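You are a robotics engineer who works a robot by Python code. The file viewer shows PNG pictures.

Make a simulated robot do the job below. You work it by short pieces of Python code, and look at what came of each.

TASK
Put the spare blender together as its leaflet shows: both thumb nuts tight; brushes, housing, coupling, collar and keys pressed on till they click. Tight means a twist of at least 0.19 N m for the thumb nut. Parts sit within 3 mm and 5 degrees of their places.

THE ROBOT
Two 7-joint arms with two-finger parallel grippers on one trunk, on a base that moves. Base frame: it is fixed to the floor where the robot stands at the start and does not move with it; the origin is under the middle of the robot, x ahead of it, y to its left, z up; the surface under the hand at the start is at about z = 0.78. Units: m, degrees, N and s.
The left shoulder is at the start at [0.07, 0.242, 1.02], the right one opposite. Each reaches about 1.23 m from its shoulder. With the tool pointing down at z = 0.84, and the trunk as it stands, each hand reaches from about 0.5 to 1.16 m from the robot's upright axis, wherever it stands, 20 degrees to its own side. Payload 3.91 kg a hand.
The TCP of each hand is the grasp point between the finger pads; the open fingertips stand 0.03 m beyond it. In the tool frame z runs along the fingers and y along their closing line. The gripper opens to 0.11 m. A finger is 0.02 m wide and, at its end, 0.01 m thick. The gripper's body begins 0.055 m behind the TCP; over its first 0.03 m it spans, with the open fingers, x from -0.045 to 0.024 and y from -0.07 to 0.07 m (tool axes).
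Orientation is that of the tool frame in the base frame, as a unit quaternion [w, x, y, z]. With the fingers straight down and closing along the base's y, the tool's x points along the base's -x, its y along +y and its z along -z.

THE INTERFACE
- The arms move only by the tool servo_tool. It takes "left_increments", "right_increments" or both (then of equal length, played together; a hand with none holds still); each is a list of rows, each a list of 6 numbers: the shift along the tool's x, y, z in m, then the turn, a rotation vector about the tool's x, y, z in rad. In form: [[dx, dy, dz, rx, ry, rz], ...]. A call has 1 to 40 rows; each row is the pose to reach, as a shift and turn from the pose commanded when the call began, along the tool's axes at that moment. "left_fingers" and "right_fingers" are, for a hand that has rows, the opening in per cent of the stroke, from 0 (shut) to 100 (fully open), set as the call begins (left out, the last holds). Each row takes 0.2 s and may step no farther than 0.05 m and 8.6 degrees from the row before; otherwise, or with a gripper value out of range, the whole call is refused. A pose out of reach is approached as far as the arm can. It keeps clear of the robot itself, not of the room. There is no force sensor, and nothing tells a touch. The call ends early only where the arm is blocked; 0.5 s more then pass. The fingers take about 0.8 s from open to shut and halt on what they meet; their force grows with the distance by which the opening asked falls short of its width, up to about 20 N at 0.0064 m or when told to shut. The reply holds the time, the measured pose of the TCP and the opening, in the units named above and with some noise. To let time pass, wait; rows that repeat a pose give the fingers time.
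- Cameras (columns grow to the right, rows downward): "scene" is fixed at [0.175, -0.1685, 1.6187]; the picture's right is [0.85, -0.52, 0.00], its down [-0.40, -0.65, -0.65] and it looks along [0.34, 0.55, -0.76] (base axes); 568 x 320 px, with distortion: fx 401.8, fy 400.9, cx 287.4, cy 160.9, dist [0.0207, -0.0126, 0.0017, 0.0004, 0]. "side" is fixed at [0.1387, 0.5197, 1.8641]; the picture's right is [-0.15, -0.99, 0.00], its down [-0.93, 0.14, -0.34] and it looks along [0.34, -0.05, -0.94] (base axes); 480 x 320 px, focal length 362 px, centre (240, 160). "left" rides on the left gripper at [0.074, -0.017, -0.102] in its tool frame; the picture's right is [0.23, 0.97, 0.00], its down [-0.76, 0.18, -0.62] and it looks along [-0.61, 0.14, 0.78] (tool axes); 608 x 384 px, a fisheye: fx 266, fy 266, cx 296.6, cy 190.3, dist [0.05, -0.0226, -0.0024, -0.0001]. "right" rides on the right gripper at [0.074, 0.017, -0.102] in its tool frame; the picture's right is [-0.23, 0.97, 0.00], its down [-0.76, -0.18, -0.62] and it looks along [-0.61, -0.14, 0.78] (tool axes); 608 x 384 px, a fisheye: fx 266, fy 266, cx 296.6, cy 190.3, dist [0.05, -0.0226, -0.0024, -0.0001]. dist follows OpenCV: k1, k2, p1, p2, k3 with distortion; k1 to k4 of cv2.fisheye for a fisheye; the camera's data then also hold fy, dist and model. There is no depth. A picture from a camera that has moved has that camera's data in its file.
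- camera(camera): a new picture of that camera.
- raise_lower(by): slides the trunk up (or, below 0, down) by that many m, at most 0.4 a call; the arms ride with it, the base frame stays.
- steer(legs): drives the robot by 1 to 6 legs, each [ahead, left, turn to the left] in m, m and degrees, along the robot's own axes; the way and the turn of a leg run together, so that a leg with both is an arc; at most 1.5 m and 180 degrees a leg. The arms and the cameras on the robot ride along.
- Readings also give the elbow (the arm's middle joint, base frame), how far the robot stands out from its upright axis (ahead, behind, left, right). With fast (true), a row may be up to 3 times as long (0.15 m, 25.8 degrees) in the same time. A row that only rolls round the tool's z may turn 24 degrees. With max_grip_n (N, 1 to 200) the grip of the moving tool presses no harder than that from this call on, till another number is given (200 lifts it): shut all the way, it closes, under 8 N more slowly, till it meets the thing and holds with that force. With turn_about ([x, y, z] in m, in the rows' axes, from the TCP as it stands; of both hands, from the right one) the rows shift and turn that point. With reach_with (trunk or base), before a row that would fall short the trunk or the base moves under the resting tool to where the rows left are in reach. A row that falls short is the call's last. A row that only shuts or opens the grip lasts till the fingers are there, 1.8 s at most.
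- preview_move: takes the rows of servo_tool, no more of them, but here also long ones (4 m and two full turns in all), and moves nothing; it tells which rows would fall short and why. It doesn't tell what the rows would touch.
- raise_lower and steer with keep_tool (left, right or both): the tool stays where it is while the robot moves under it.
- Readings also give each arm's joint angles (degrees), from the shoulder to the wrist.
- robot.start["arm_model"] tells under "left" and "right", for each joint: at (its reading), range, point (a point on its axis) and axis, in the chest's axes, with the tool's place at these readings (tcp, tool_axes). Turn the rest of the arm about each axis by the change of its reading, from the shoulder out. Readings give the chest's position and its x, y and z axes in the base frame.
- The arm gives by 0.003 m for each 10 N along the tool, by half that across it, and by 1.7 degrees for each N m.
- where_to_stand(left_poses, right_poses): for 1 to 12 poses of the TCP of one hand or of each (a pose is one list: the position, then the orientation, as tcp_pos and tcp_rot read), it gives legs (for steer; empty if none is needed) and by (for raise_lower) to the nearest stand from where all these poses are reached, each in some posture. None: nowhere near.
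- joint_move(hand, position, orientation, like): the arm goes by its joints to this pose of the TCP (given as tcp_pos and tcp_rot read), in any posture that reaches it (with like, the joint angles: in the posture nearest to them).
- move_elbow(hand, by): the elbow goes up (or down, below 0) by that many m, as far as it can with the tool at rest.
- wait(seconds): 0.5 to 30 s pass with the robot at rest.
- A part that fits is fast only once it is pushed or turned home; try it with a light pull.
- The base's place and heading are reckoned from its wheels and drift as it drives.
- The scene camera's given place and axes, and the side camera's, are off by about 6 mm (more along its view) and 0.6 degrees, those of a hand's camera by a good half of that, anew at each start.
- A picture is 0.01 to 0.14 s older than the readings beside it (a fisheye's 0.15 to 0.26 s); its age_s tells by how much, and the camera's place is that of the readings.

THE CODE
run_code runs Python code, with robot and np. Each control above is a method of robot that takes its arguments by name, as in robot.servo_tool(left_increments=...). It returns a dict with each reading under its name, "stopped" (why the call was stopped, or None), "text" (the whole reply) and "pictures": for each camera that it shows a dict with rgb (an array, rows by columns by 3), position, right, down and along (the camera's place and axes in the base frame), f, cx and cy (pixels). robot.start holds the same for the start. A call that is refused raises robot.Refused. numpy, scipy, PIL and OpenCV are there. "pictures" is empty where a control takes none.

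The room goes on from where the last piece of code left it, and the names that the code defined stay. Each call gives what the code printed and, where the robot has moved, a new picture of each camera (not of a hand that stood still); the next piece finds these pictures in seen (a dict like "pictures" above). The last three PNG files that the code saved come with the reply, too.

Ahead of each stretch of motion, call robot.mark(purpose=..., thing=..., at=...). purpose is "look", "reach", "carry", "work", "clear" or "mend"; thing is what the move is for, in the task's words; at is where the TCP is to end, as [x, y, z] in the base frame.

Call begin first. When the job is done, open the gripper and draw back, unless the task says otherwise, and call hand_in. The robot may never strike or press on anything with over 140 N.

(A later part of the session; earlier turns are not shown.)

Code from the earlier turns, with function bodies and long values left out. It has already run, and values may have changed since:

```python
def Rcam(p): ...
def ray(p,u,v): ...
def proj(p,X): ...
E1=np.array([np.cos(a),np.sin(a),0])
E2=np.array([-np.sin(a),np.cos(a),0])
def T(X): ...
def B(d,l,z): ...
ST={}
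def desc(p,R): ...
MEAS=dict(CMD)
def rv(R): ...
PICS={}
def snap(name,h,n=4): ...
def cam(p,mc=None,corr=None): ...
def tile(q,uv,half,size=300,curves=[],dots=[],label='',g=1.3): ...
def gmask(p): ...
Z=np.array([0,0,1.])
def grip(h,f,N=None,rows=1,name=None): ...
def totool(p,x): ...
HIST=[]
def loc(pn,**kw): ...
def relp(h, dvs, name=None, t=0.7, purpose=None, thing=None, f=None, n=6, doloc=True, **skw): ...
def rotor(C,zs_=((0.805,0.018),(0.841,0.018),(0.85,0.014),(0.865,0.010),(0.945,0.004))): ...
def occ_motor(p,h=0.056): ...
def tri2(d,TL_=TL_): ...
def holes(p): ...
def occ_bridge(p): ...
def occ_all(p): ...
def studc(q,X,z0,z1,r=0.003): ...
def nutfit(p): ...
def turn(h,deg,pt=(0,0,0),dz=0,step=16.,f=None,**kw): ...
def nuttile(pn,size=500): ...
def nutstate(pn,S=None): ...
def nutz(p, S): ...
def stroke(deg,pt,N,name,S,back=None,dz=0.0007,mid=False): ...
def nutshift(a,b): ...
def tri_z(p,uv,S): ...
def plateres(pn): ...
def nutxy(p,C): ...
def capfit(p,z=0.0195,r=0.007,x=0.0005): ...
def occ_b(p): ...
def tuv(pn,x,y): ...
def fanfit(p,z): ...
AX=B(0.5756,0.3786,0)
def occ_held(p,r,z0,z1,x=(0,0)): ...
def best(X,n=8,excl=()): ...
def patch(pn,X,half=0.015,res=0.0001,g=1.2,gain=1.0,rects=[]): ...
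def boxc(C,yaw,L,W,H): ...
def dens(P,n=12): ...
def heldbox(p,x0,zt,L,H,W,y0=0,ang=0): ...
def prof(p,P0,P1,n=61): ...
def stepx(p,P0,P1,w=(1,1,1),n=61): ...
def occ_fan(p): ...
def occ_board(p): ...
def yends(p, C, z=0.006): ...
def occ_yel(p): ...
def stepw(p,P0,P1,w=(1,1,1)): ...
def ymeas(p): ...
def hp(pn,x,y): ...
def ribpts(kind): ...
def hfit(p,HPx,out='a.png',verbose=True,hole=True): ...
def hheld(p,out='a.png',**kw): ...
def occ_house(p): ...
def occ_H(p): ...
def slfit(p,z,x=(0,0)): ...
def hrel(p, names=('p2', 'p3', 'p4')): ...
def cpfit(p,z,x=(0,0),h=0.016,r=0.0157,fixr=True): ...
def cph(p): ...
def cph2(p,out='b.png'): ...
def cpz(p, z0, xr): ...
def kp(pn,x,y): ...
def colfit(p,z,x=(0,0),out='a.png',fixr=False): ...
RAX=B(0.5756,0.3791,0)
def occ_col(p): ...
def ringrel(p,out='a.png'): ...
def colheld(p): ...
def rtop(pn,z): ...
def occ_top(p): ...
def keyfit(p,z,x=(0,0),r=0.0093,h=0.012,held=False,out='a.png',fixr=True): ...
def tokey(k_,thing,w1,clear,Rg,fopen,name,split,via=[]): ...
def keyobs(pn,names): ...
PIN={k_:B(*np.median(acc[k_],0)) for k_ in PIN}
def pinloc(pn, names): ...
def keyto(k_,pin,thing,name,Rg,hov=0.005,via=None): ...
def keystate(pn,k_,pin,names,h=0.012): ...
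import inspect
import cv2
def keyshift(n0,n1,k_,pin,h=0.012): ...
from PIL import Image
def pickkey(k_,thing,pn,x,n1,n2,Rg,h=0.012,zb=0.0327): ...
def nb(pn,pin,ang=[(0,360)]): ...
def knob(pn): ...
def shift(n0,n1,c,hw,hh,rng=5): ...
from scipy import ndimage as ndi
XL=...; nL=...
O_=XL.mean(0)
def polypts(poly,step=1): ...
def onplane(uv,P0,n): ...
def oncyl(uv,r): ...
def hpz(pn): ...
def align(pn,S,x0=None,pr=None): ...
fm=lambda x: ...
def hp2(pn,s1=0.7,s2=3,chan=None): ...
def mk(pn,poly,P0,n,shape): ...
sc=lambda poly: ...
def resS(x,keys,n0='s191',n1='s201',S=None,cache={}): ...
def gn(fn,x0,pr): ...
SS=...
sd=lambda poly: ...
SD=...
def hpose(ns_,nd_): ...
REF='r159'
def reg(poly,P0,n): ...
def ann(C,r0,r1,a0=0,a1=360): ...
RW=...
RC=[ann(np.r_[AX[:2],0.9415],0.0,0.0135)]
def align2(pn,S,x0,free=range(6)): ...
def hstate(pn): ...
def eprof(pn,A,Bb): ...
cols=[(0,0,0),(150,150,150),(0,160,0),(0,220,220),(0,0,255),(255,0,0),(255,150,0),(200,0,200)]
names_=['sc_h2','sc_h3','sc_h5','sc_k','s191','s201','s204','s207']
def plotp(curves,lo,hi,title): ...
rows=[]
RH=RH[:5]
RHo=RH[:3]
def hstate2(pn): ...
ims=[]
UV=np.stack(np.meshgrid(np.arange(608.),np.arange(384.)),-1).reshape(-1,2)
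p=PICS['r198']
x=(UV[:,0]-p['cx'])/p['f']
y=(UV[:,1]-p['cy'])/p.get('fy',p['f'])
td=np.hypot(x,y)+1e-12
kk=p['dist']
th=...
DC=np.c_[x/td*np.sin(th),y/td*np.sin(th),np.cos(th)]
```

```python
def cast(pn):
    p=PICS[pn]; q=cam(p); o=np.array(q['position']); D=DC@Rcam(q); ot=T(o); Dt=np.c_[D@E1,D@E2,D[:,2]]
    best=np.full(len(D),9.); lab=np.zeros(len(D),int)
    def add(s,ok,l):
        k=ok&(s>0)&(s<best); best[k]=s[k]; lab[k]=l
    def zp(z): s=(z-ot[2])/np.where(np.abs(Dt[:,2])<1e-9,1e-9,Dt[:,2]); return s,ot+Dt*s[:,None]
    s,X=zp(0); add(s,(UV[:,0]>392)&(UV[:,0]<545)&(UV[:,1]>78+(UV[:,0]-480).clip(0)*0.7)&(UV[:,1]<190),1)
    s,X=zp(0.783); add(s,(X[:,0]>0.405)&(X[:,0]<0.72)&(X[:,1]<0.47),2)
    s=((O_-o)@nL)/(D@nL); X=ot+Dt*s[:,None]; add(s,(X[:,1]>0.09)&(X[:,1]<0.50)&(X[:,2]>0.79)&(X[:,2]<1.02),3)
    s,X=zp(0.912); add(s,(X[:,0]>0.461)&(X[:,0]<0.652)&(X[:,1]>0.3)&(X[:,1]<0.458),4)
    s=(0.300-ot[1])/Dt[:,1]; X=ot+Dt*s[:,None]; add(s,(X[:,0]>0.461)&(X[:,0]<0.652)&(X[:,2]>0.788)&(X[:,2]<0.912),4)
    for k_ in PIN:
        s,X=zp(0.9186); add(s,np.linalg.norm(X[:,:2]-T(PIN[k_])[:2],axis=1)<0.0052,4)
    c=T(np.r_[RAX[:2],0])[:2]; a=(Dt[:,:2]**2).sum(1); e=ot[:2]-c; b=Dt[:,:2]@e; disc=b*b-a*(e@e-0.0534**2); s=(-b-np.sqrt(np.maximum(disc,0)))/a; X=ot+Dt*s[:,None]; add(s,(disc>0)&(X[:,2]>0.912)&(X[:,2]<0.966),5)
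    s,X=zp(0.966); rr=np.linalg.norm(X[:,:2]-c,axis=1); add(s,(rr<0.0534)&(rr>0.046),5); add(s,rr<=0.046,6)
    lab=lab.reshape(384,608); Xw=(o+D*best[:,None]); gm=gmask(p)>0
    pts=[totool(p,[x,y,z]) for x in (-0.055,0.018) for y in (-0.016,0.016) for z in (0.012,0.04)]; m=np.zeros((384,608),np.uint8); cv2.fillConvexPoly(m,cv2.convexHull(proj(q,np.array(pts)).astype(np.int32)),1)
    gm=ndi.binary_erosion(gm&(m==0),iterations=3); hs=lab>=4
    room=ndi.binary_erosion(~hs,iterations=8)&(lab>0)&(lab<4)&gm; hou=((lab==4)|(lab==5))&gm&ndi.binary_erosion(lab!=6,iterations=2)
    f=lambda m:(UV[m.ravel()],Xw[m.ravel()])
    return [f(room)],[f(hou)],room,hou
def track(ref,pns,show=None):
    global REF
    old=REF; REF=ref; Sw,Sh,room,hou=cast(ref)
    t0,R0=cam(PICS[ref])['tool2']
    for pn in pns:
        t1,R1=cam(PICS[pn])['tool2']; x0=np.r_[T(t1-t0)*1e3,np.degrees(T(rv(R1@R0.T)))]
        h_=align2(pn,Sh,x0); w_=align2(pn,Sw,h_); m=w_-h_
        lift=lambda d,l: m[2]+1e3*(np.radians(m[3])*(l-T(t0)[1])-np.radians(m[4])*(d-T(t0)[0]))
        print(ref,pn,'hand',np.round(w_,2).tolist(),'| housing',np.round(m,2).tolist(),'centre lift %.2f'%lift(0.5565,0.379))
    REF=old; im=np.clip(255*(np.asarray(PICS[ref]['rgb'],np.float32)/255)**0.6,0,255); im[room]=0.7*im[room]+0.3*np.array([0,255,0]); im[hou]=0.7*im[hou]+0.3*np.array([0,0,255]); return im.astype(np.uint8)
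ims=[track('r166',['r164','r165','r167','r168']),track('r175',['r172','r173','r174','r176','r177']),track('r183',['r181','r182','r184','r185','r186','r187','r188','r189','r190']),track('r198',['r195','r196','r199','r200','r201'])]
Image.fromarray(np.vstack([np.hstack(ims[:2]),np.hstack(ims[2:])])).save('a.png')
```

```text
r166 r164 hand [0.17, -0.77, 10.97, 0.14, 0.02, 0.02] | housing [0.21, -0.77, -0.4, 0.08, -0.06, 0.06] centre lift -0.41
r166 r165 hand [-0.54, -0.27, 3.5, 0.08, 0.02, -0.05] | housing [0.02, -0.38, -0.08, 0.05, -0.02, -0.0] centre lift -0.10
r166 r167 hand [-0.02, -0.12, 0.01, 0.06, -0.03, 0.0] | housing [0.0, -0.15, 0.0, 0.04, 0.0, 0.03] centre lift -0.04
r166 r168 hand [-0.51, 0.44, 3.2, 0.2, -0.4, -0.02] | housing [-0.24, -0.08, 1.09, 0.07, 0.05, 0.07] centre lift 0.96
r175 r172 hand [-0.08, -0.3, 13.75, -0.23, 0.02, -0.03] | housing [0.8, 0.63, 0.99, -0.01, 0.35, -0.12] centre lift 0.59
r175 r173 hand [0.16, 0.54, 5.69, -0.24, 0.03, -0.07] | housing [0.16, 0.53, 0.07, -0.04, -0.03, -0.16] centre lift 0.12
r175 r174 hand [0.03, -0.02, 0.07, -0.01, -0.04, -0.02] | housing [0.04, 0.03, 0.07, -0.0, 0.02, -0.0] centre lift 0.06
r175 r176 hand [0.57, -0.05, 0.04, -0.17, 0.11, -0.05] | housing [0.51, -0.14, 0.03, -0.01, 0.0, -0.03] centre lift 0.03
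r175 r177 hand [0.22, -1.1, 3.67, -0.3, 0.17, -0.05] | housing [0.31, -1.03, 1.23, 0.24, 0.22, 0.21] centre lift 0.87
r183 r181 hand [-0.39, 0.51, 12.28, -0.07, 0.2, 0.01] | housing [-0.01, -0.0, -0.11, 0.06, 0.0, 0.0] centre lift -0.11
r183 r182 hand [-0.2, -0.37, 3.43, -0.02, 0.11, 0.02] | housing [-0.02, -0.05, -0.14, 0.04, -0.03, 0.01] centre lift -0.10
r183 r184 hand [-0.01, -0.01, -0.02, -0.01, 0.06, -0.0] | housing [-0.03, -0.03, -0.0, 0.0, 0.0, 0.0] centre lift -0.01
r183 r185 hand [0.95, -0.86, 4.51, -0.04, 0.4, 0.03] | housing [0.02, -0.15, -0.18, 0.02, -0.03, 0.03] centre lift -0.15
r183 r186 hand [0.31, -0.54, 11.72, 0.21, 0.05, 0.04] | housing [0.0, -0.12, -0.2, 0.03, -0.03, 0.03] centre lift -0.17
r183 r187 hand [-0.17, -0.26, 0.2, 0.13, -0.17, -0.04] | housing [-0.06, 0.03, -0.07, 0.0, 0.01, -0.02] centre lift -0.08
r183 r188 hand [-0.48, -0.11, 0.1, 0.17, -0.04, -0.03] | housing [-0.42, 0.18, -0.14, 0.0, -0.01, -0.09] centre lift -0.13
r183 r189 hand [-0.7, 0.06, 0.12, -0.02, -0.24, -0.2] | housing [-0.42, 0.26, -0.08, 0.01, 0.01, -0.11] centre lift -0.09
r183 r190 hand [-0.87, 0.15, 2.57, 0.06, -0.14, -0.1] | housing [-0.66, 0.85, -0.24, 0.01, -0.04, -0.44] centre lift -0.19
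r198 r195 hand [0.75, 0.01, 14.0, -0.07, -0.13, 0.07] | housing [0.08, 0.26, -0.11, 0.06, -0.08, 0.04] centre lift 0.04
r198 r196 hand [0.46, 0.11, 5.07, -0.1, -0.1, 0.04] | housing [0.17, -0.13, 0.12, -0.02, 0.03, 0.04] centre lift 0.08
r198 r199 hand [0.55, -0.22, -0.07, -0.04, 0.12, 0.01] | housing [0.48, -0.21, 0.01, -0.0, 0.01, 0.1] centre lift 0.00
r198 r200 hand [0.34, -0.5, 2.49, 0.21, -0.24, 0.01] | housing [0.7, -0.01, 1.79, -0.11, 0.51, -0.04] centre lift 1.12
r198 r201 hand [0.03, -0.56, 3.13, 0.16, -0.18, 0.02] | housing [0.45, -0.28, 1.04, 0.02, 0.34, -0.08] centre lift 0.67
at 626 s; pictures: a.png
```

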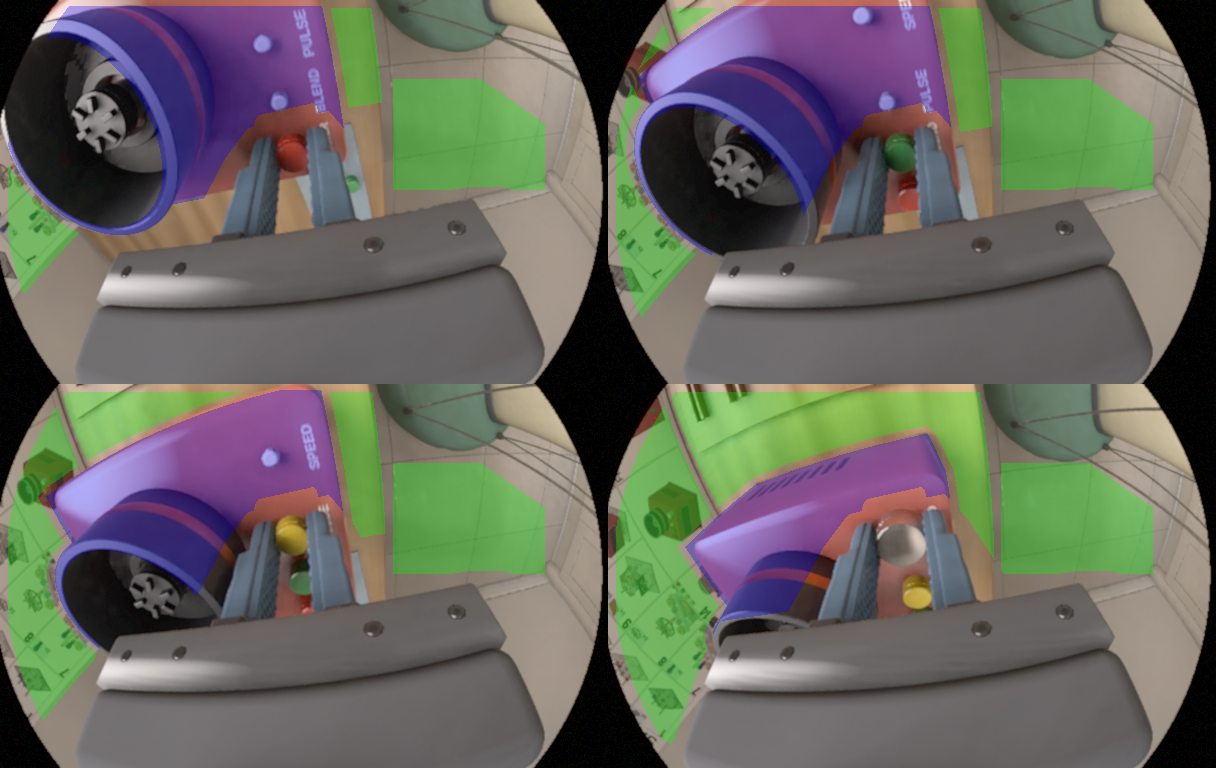

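```python
cm={}
for pn,c_,tr,tl,qq in HIST:
    if pn not in cm: cm[pn]=c_
for k in [k for k in PICS if k[0]=='r']:
    try: kk=int(''.join(ch for ch in k[1:] if ch.isdigit()))
    except: continue
    if 78<=kk<=112:
        p=PICS[k]; t_,R_=cam(p)['tool2']; print(k,desc(t_,R_),'w %.4f'%p['w'],('true-cmd',np.round(T(t_-cm[k][0])*1e3,1).tolist()) if k in cm else '')
ims=[]
for n in ['r135','r142','r146','r147','r148','r149','r150','r151','r152','r153']:
    p=PICS[n]; q=cam(p); ims.append(np.asarray(tile(q,proj(q,AX+Z*0.93),60,360,g=2.0,label=n)))
Image.fromarray(np.vstack([np.hstack(ims[:5]),np.hstack(ims[5:])]).astype(np.uint8)).save('a.png')
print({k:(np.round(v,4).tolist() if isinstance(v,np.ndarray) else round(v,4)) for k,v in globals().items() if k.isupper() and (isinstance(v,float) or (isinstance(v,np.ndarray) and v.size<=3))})
```

```text
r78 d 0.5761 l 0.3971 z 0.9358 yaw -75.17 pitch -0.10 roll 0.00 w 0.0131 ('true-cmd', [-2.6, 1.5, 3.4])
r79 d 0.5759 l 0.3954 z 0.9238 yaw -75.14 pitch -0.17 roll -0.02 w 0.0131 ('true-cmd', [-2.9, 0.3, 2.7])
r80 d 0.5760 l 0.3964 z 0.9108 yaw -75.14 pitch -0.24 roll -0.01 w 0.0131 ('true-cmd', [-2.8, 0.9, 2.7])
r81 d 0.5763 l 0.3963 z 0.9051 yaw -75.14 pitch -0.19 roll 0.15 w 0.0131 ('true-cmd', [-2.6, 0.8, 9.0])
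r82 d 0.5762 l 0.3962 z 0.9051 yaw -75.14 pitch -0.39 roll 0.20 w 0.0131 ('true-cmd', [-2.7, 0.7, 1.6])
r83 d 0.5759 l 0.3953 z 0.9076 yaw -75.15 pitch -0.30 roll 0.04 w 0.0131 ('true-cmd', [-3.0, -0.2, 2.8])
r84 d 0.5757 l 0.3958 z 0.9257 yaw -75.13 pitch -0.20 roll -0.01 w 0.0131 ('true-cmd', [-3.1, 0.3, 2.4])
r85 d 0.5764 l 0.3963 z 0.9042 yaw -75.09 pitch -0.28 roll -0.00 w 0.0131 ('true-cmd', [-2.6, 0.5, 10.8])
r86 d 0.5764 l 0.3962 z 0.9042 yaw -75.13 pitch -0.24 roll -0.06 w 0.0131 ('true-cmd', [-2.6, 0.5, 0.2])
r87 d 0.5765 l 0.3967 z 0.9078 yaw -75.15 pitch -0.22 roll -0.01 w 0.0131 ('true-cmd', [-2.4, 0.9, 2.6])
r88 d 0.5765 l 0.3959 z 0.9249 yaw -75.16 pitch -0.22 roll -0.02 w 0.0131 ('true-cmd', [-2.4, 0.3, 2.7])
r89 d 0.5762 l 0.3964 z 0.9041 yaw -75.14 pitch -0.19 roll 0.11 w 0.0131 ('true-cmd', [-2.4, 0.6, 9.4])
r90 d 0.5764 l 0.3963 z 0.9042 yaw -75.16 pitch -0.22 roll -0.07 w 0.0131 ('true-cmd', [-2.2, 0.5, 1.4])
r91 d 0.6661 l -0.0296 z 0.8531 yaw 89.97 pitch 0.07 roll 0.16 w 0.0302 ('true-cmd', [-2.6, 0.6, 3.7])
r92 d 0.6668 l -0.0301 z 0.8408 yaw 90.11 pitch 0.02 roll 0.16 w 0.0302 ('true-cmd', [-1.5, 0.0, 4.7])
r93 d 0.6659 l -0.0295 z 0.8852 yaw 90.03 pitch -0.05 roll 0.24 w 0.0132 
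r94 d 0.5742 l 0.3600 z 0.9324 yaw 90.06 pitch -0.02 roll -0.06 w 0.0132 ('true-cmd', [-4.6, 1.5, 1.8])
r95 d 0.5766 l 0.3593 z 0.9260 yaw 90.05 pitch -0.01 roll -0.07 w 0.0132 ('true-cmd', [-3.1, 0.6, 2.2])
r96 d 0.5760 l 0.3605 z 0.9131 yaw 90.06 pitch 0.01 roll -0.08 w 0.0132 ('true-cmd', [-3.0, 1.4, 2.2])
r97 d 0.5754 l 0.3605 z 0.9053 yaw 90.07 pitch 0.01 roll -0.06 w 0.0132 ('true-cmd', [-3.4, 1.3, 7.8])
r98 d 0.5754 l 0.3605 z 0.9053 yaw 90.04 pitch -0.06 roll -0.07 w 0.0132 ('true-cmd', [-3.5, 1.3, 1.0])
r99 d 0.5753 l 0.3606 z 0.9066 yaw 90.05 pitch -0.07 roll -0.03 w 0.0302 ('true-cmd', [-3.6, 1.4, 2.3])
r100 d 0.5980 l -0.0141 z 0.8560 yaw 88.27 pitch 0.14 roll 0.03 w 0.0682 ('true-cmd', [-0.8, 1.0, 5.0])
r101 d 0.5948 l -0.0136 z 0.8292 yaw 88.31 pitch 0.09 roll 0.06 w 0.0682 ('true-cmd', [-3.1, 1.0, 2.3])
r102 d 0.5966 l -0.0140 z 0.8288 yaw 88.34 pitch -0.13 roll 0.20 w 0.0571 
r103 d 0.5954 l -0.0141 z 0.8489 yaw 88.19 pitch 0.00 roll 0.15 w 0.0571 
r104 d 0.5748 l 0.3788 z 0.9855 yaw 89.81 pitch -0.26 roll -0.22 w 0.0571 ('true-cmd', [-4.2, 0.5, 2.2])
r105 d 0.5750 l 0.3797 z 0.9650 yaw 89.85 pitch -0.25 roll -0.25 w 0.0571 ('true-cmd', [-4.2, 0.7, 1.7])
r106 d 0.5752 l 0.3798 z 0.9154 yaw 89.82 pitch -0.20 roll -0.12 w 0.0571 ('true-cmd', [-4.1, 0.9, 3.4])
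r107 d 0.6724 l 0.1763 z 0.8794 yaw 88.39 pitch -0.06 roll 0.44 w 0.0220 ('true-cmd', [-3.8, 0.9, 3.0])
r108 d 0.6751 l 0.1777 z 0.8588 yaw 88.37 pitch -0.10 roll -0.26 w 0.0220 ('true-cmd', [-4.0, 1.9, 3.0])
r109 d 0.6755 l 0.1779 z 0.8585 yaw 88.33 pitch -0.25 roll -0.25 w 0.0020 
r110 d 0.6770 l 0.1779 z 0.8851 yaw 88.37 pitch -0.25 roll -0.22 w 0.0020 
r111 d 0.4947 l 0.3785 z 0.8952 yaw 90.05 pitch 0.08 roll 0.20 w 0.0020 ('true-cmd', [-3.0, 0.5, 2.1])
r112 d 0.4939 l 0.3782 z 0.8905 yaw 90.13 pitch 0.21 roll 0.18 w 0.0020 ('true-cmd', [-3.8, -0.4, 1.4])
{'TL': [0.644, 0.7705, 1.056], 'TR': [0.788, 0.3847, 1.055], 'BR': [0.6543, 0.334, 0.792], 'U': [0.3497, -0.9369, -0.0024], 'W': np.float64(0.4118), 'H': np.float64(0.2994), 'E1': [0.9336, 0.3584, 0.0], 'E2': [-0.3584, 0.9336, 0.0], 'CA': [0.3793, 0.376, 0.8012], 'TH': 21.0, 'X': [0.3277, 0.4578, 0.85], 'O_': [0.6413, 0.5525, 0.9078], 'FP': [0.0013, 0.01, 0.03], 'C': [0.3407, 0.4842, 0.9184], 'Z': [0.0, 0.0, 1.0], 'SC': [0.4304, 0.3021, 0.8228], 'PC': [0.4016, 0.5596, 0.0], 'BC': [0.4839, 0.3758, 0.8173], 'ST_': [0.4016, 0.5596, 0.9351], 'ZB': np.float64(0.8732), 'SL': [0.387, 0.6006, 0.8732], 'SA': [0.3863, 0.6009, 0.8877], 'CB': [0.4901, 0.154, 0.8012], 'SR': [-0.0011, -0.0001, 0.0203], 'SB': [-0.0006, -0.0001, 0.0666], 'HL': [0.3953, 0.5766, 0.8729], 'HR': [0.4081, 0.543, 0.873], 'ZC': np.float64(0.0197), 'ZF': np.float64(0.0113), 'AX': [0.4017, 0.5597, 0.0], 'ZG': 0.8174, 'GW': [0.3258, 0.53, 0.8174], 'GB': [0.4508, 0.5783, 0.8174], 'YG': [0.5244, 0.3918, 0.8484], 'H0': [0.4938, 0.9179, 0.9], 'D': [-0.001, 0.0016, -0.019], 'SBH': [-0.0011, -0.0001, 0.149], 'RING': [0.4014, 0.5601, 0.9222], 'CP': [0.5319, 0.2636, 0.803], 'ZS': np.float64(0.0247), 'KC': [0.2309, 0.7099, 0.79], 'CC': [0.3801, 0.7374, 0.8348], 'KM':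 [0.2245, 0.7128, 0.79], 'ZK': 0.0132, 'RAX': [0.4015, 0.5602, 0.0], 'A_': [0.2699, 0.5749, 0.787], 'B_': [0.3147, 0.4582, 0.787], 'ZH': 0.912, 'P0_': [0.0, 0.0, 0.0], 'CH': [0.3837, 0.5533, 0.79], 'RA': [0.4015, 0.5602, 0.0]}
at 626 s; pictures: a.png
```

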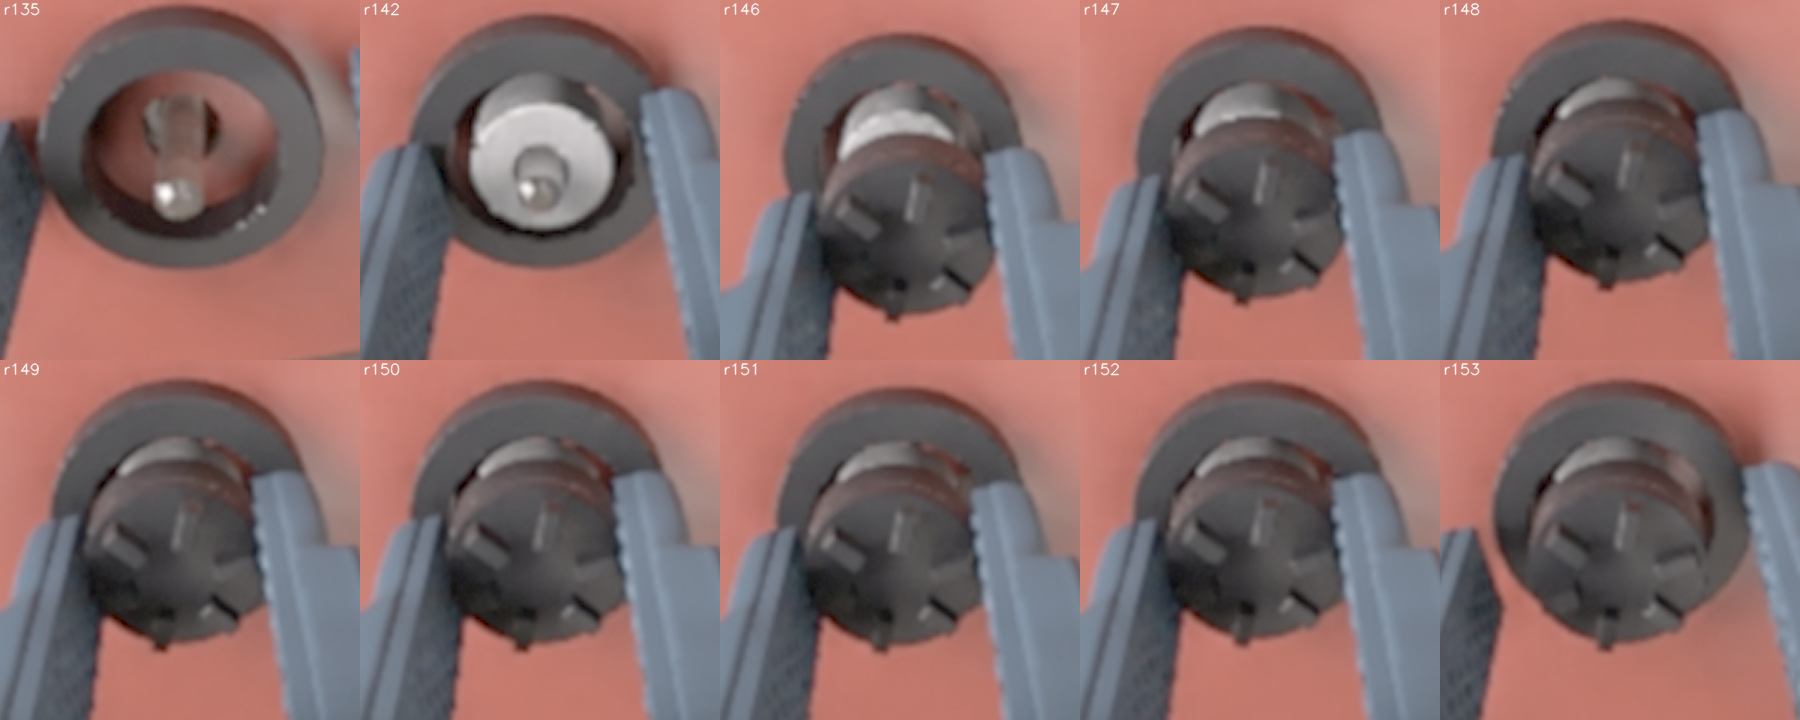

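```python
cast_full=cast
def cast_nc(pn,rex=0.030):
    p=PICS[pn]; q=cam(p); o=np.array(q['position']); D=DC@Rcam(q); ot=T(o); Dt=np.c_[D@E1,D@E2,D[:,2]]
    best=np.full(len(D),9.); lab=np.zeros(len(D),int)
    def add(s,ok,l):
        k=ok&(s>0)&(s<best); best[k]=s[k]; lab[k]=l
    def zp(z): s=(z-ot[2])/np.where(np.abs(Dt[:,2])<1e-9,1e-9,Dt[:,2]); return s,ot+Dt*s[:,None]
    s,X=zp(0); add(s,(UV[:,0]>392)&(UV[:,0]<545)&(UV[:,1]>78+(UV[:,0]-480).clip(0)*0.7)&(UV[:,1]<190),1)
    s,X=zp(0.783); add(s,(X[:,0]>0.405)&(X[:,0]<0.72)&(X[:,1]<0.47),2)
    s=((O_-o)@nL)/(D@nL); X=ot+Dt*s[:,None]; add(s,(X[:,1]>0.09)&(X[:,1]<0.50)&(X[:,2]>0.79)&(X[:,2]<1.02),3)
    s,X=zp(0.912); add(s,(X[:,0]>0.461)&(X[:,0]<0.652)&(X[:,1]>0.3)&(X[:,1]<0.458),4)
    for k_ in PIN:
        s,X=zp(0.9186); add(s,np.linalg.norm(X[:,:2]-T(PIN[k_])[:2],axis=1)<0.0052,4)
    c=T(np.r_[RAX[:2],0])[:2]
    if rex<0.04:
        s,X=zp(0.9222); rr=np.linalg.norm(X[:,:2]-c,axis=1); add(s,(rr<0.0257)&(rr>0.019)&(X[:,1]<c[1]-0.008),5); add(s,(rr<=0.019)|((rr<0.03)&(X[:,1]>=c[1]-0.008)),6)
    else:
        for z in np.arange(0.913,0.985,0.004):
            s,X=zp(z); add(s,np.linalg.norm(X[:,:2]-c,axis=1)<rex,6)
    lab=lab.reshape(384,608); Xw=(o+D*best[:,None]); gm=ndi.binary_erosion(gmask(p)>0,iterations=10); hs=lab>=4
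    room=ndi.binary_erosion(~hs,iterations=8)&(lab>0)&(lab<4)&gm; hou=ndi.binary_dilation((lab==4)|(lab==5),iterations=0 or 1)&((lab==4)|(lab==5))&gm&ndi.binary_erosion(lab!=6,iterations=2)
    f=lambda m:(UV[m.ravel()],Xw[m.ravel()])
    return [f(room)],[f(hou)],room,hou
cast=cast_nc
ims=[track('r133',['r132','r134','r135','r141','r142','r148']),track('r148',['r141','r142','r147','r149','r150','r151','r152','r153'])]
cast=lambda pn:cast_nc(pn,0.058)
ims+=[track('r159',['r148','r153','r157','r158','r160','r204','r208'])]
cast=cast_full
Image.fromarray(np.hstack(ims)).save('a.png')
```

```text
r133 r132 hand [0.41, -0.85, 2.58, -0.03, 0.03, -0.0] | housing [0.46, -0.98, 2.5, 0.27, 0.08, 0.04] centre lift 2.53
r133 r134 hand [-0.02, 0.01, 0.03, -0.07, -0.0, -0.01] | housing [-0.02, -0.01, 0.01, -0.01, -0.0, -0.01] centre lift 0.01
r133 r135 hand [-1.59, -0.93, 1.69, -0.12, 0.04, -0.02] | housing [-0.03, -0.03, 0.03, 0.04, -0.02, -0.02] centre lift 0.03
r133 r141 hand [-0.67, 0.14, 12.04, -0.1, -0.08, -0.11] | housing [0.21, 0.2, -0.02, -0.23, 0.14, 0.09] centre lift 0.02
r133 r142 hand [-0.32, 0.38, 12.02, -0.2, 0.03, -0.11] | housing [0.22, 0.18, -0.01, -0.22, 0.15, 0.09] centre lift 0.04
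r133 r148 hand [-0.29, 1.38, 16.32, -0.05, -0.09, -0.15] | housing [0.29, 0.29, -0.19, -0.27, 0.22, 0.1] centre lift -0.12
r148 r141 hand [-0.38, -1.23, -4.28, -0.05, 0.01, 0.04] | housing [-0.29, -0.17, 0.28, 0.16, -0.24, -0.06] centre lift 0.20
r148 r142 hand [-0.04, -1.0, -4.32, -0.15, 0.12, 0.04] | housing [-0.25, -0.18, 0.26, 0.17, -0.21, -0.06] centre lift 0.19
r148 r147 hand [0.61, 0.38, 7.73, -0.04, -0.12, 0.02] | housing [-0.36, -0.09, 0.45, 0.12, -0.31, -0.03] centre lift 0.35
r148 r149 hand [1.06, -0.01, 0.08, -0.06, -0.05, 0.03] | housing [-0.08, -0.03, 0.08, 0.02, -0.06, -0.01] centre lift 0.06
r148 r150 hand [0.52, -0.18, 0.7, -0.03, -0.08, 0.03] | housing [-0.06, -0.06, 0.12, 0.06, -0.06, -0.02] centre lift 0.10
r148 r151 hand [1.32, -1.26, 6.49, -0.11, 0.07, 0.04] | housing [-0.27, -0.08, 0.46, 0.09, -0.25, -0.01] centre lift 0.37
r148 r152 hand [1.0, -0.64, 3.44, -0.12, 0.04, 0.02] | housing [-0.06, 0.02, 0.18, -0.01, -0.09, -0.01] centre lift 0.15
r148 r153 hand [0.72, -0.59, 1.45, -0.15, 0.11, 0.04] | housing [-0.1, -0.04, 0.12, 0.04, -0.09, -0.0] centre lift 0.09
r159 r148 hand [-0.25, 0.97, -20.23, 0.34, -0.09, -0.0] | housing [-0.23, -0.7, -0.52, 0.1, 0.05, -0.21] centre lift -0.50
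r159 r153 hand [0.47, 0.34, -18.77, 0.2, 0.02, 0.04] | housing [-0.27, -0.69, -0.65, 0.1, 0.07, -0.19] centre lift -0.63
r159 r157 hand [-0.04, 1.15, 14.67, -0.01, 0.11, -0.01] | housing [0.61, 0.3, -0.16, -0.38, 0.38, 0.08] centre lift -0.04
r159 r158 hand [0.3, 0.38, 1.38, -0.11, 0.21, 0.02] | housing [0.07, -0.38, 0.15, -0.03, 0.09, 0.03] centre lift 0.18
r159 r160 hand [-0.09, -0.09, 2.44, -0.03, 0.02, -0.01] | housing [-0.01, -0.05, 0.28, -0.23, -0.09, 0.11] centre lift 0.25
r159 r204 hand [0.09, -0.19, 0.32, 0.25, -0.03, -0.23] | housing [0.83, -1.22, -0.21, -0.01, 0.42, -0.1] centre lift -0.07
r159 r208 hand [-0.94, 0.22, 2.86, 0.17, 0.04, -0.25] | housing [-0.18, -1.17, 0.02, 0.05, 0.11, 0.0] centre lift 0.05
at 626 s; pictures: a.png
```

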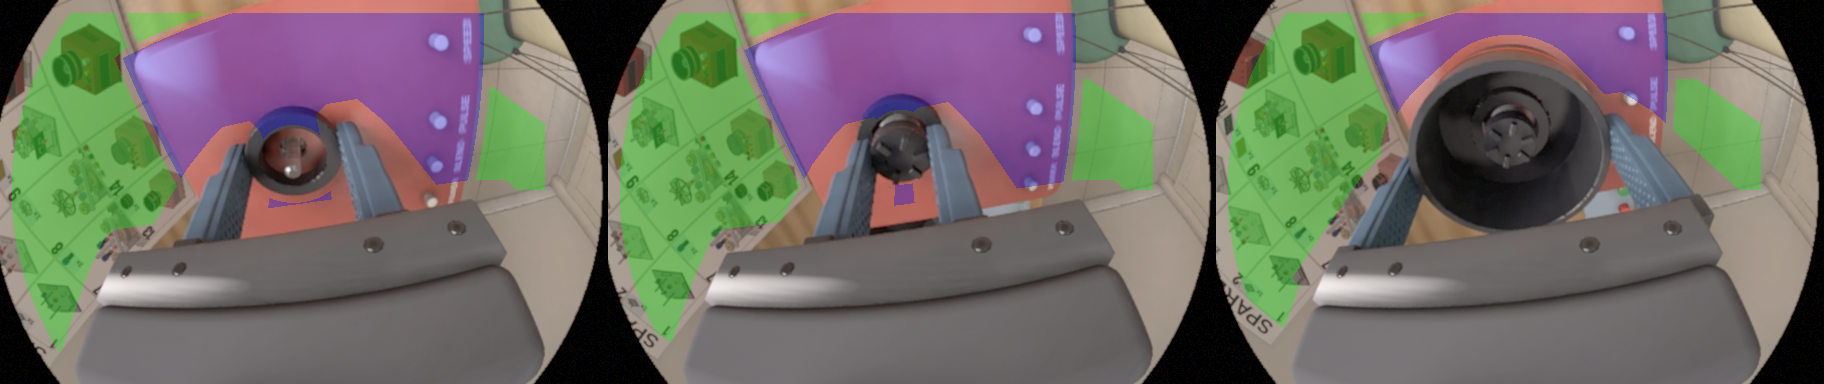

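```python
ks=[k for k in PICS if k[0]=='r']
out=[]
for k in ks:
    try: kk=int(''.join(ch for ch in k[1:] if ch.isdigit()))
    except: continue
    if kk<=77:
        p=PICS[k]; t_,R_=cam(p)['tool2']; out.append('%s %s w%.0f'%(k,np.round(T(t_)*1e3).astype(int).tolist(),p['w']*1e3))
print('; '.join(out))
ims=[]
for n in ['r78','r80','r90','r94','r99','r104','r106','r111']:
    p=PICS[n]; q=cam(p); ims.append(np.asarray(tile(q,proj(q,AX+Z*0.875),95,450,g=1.7,label=n)))
Image.fromarray(np.vstack([np.hstack(ims[:4]),np.hstack(ims[4:])]).astype(np.uint8)).save('a.png')
```

```text
r0 [663, 373, 1275] w110; r1 [755, 253, 1031] w110; r2 [601, 365, 962] w110; r3 [538, 220, 937] w35; r4 [461, 38, 869] w35; r5 [463, 38, 821] w35; r6 [464, 38, 820] w17; r7 [575, 425, 941] w17; r8 [572, 422, 925] w17; r9 [574, 423, 922] w17; r10 [574, 423, 910] w17; r11 [574, 423, 836] w17; r12 [575, 424, 835] w33; r13 [493, 15, 836] w33; r14 [497, 54, 822] w31; r15 [497, 54, 822] w17; r16 [574, 336, 943] w17; r17 [576, 334, 925] w17; r18 [575, 335, 910] w17; r19 [576, 336, 837] w17; r20 [576, 336, 836] w33; r21 [509, 129, 870] w72; r22 [510, 127, 838] w72; r23 [510, 128, 838] w57; r24 [574, 377, 951] w57; r25 [575, 377, 940] w57; r26 [576, 377, 927] w57; r27 [575, 376, 859] w57; r28 [574, 376, 859] w68; r29 [668, 90, 946] w28; r30 [669, 89, 901] w28; r31 [670, 90, 900] w8; r32 [575, 378, 970] w8; r33 [575, 381, 948] w8; r34 [577, 379, 925] w8; r35 [577, 379, 907] w8; r36 [576, 379, 905] w8; r37 [575, 378, 904] w29; r38 [586, 178, 878] w29; r39 [587, 178, 838] w29; r40 [586, 177, 839] w26; r41 [575, 377, 970] w26; r42 [576, 380, 966] w26; r43 [575, 381, 952] w26; r44 [576, 378, 941] w26; r45 [576, 379, 932] w26; r46 [576, 379, 894] w26; r47 [576, 380, 893] w38; r48 [488, 215, 841] w38; r49 [488,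 215, 820] w38; r50 [488, 216, 820] w23; r51 [576, 421, 935] w23; r52 [576, 420, 923] w23; r53 [575, 421, 918] w23; r54 [576, 422, 913] w23; r55 [576, 422, 910] w23; r56 [576, 422, 910] w23; r57 [576, 422, 909] w23; r58a [576, 422, 909] w24; r58b [576, 422, 908] w24; r59b [576, 422, 907] w24; r60b [576, 422, 906] w23; r61b [576, 422, 906] w24; r62a [576, 424, 906] w24; r62b [576, 423, 906] w23; r62c [577, 424, 905] w24; r62d [577, 421, 905] w23; r63 [512, -30, 842] w34; r64 [513, -33, 819] w34; r65 [514, -33, 818] w24; r66 [575, 335, 934] w24; r67 [576, 335, 922] w24; r68 [577, 335, 910] w24; r69 [576, 335, 908] w23; r70b [576, 335, 907] w23; r71b [576, 334, 906] w24; r72b [576, 335, 906] w24; r73a [576, 335, 905] w23; r73b [576, 334, 905] w23; r74 [667, 13, 860] w30; r75 [667, 13, 839] w30; r76 [668, 15, 841] w13; r77 [666, 15, 886] w13
at 626 s; pictures: a.png
```

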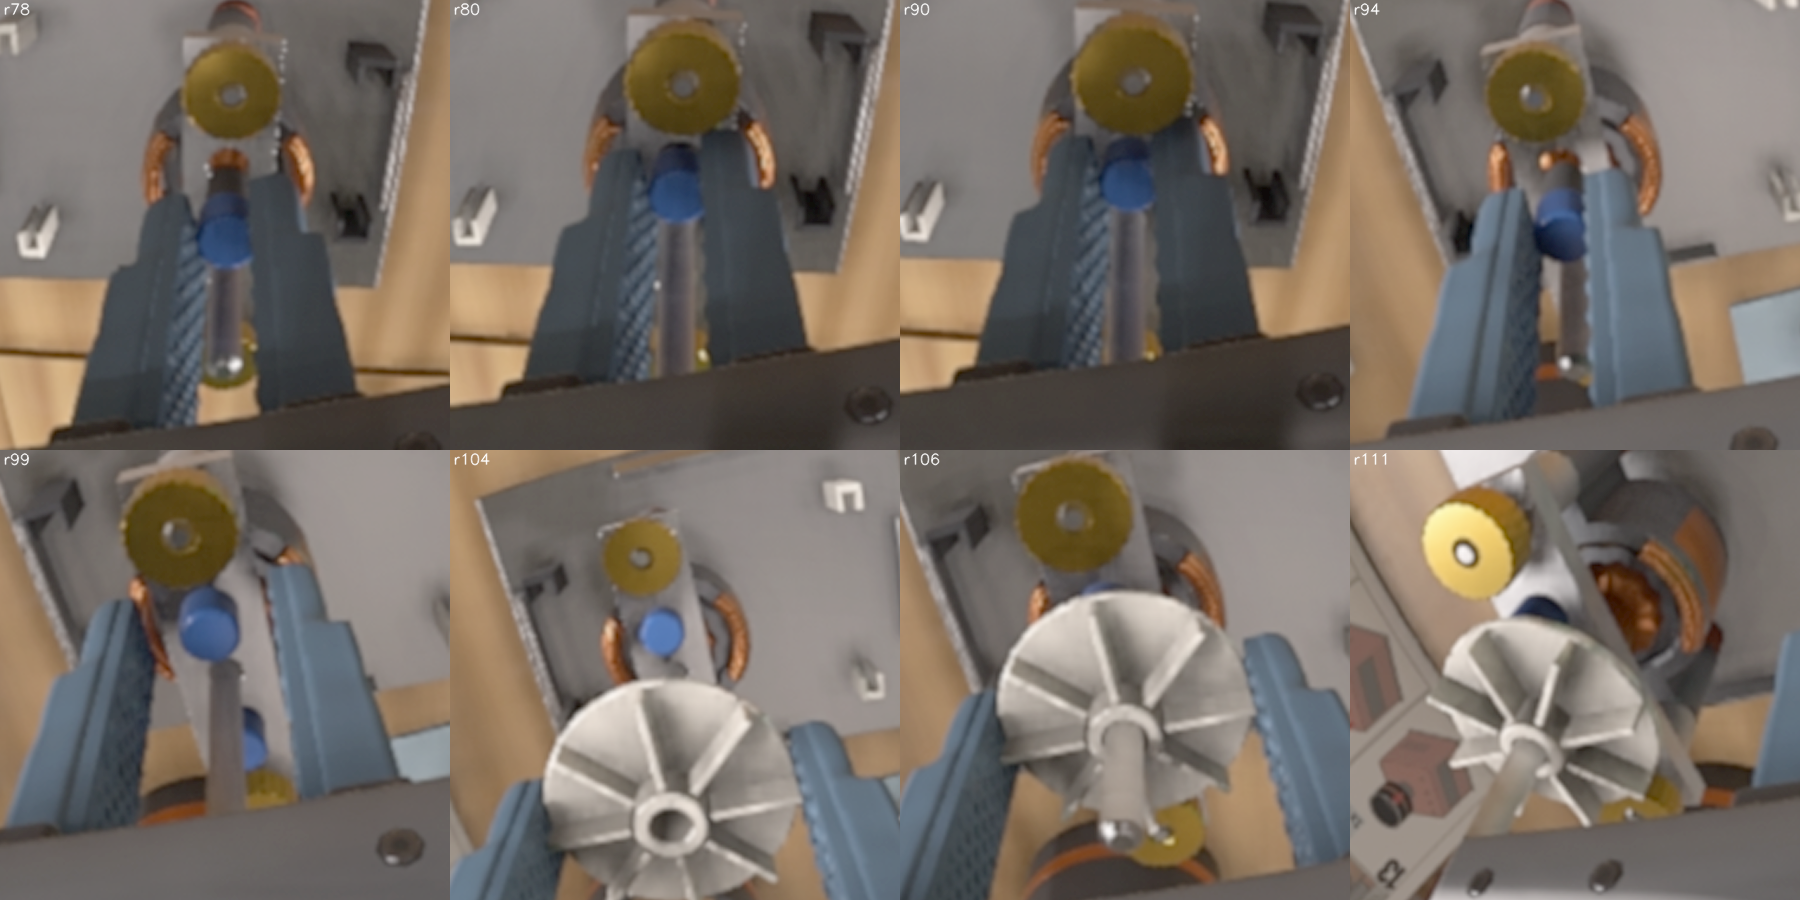

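```python
REF='r148'; q0=cam(PICS[REF]); o_=np.array(q0['position']); Sw,Sh,_,_=cast_nc(REF); RC2=[ann(np.r_[AX[:2],0.9415],0.0,0.0125)]
t0,R0=cam(PICS[REF])['tool2']
for pn in ['r149','r150','r151','r152','r153']:
    t1,R1=cam(PICS[pn])['tool2']; x0=np.r_[T(t1-t0)*1e3,np.degrees(T(rv(R1@R0.T)))]; w_=align2(pn,Sw,x0); c_=align2(pn,RC2,w_*[1,1,0.7,1,1,1],(0,2)); print(pn,np.round(w_,2),'coupling d,z',np.round((w_-c_)[[0,2]],2))
REF='r159'
ims=[]
def vt_(n,X,hs,z0=None):
    p=PICS[n]; q=cam(p); return np.asarray(tile(q,proj(q,X),hs,450,g=1.7,label=n))
rot=B(0.669,0.090,0.83)
for n,X,hs in [('r1',rot,45),('r2',rot,50),('r3',rot,50),('r21',rot,70),('r38',AX+Z*0.85,70),('r48',AX+Z*0.85,80),('r41',AX+Z*0.85,70),('r111',AX+Z*0.86,60)]:
    ims.append(vt_(n,X,hs))
Image.fromarray(np.vstack([np.hstack(ims[:4]),np.hstack(ims[4:])]).astype(np.uint8)).save('a.png')
ims=[]
for n in ['r3','r13','r21','r29','r48','r63','r91','r107']:
    ims.append(vt_(n,B(0.667,-0.01,0.81),45) if n not in('r107',) else vt_(n,AX+Z*0.85,70))
Image.fromarray(np.vstack([np.hstack(ims[:4]),np.hstack(ims[4:])]).astype(np.uint8)).save('b.png')
```

```text
r149 [ 1.06 -0.01  0.08 -0.06 -0.05  0.03] coupling d,z [1.13 0.01]
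r150 [ 0.52 -0.18  0.7  -0.03 -0.08  0.03] coupling d,z [0.63 0.39]
r151 [ 1.32 -1.26  6.49 -0.11  0.07  0.04] coupling d,z [1.62 1.23]
r152 [ 1.   -0.64  3.44 -0.12  0.04  0.02] coupling d,z [ 1.18 -0.48]
r153 [ 0.72 -0.59  1.45 -0.15  0.11  0.04] coupling d,z [0.68 0.42]
at 626 s; pictures: a.png, b.png
```

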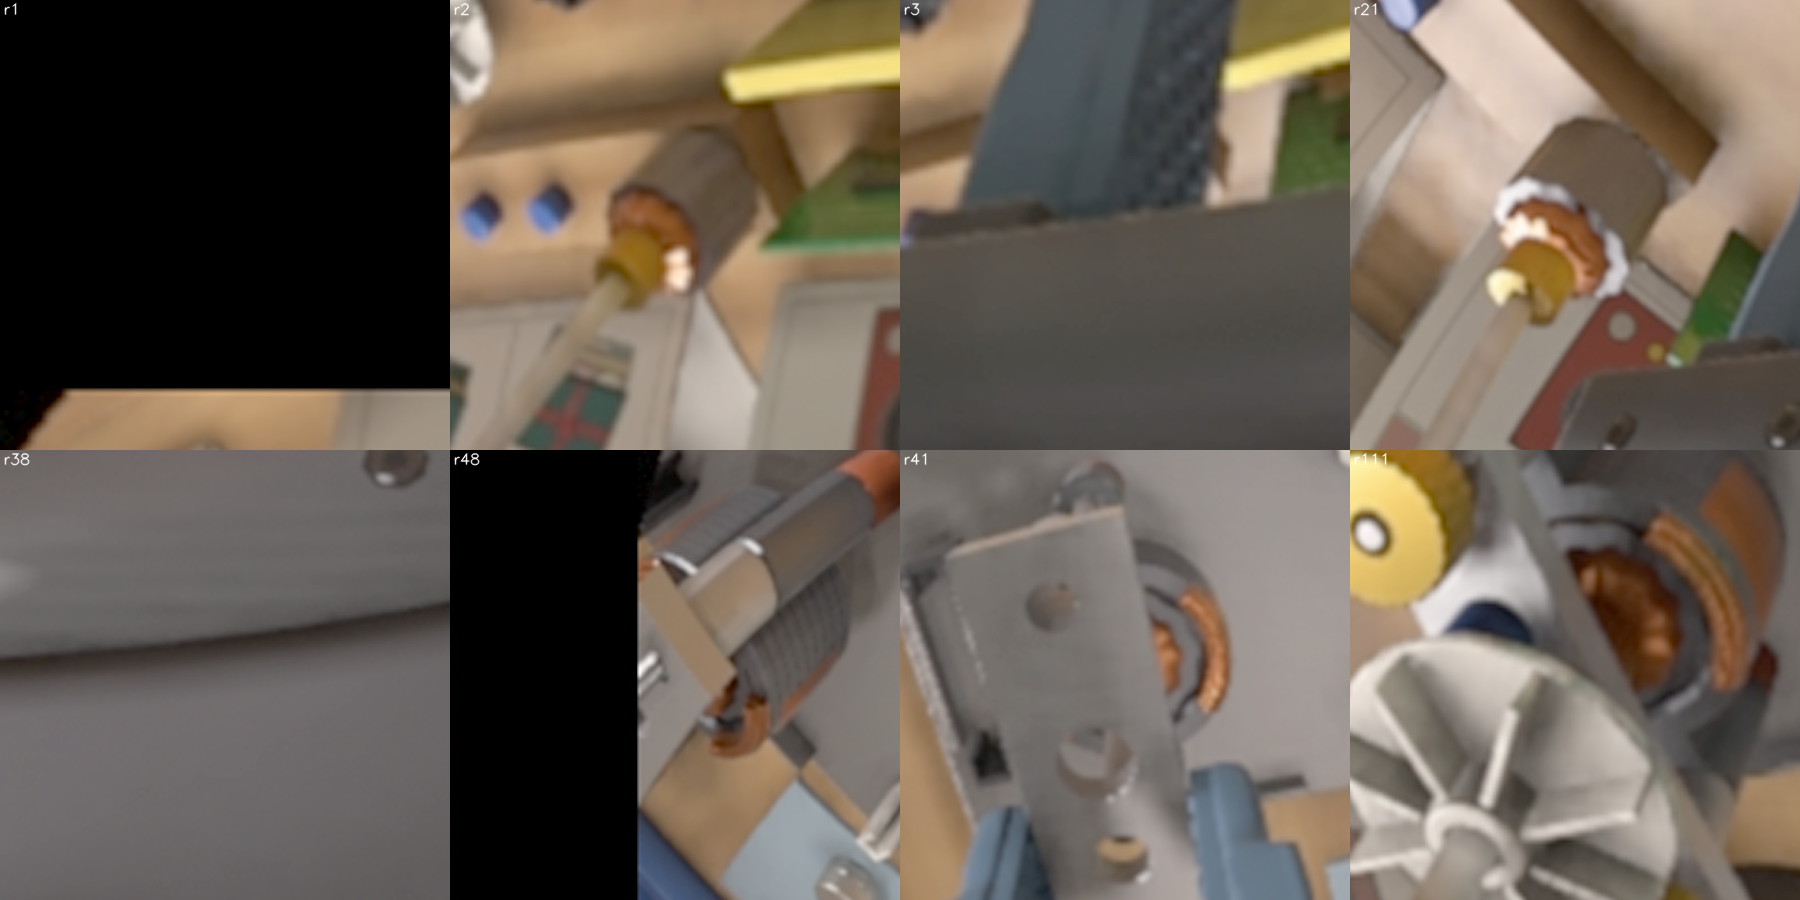

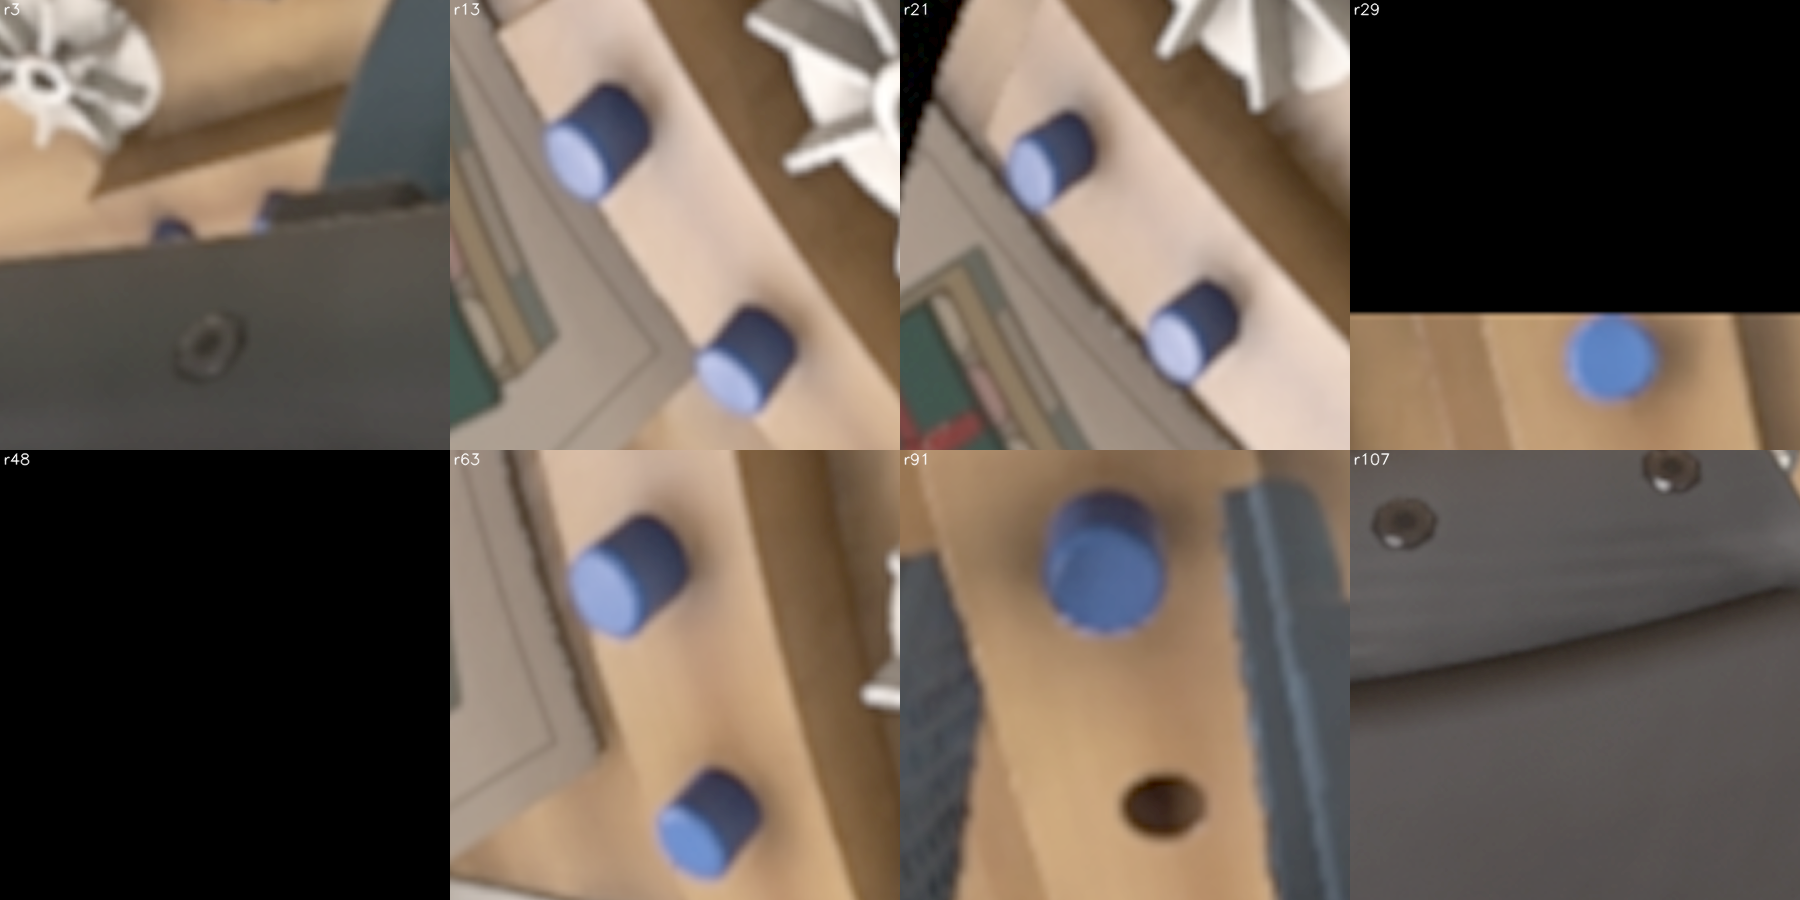

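```python
robot.mark(purpose='mend',thing='coupling',at=[round(float(x),4) for x in B(0.5755,0.3783,0.960)])
relp('right',[(0.0003,0,0.004),(0.0006,0,0.012),(0.0008,0,0.021),(0.0008,0,0.024)],t=0.5)
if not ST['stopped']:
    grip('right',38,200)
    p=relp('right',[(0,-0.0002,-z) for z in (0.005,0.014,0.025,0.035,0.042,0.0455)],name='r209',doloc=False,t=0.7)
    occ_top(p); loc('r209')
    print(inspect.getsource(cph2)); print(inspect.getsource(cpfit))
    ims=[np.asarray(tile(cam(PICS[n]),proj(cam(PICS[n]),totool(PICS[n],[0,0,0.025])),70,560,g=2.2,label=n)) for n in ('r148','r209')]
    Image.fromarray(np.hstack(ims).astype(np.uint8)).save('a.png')
```

```text
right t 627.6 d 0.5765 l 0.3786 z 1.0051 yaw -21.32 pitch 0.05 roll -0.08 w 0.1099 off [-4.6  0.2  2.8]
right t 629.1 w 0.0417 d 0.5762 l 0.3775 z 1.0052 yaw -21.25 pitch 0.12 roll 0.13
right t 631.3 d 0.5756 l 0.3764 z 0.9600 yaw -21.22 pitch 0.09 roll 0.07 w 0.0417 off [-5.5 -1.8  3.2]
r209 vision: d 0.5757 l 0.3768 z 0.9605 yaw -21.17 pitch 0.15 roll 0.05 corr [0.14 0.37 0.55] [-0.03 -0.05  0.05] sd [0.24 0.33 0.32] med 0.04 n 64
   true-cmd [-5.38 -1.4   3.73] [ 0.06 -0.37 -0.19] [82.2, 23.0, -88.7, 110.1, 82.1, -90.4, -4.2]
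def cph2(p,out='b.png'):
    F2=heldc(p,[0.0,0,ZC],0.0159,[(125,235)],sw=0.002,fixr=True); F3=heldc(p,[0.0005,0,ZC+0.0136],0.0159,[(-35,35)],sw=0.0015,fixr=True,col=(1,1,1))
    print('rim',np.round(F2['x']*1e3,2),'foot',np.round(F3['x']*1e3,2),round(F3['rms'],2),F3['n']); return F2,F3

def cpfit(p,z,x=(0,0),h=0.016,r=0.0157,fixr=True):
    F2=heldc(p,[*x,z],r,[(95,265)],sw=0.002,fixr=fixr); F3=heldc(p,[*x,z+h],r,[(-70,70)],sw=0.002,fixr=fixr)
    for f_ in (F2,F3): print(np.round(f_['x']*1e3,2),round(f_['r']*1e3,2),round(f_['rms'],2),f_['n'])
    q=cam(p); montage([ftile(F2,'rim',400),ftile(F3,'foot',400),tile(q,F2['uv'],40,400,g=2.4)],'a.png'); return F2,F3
at 631 s; pictures: scene, right, side, a.png
```

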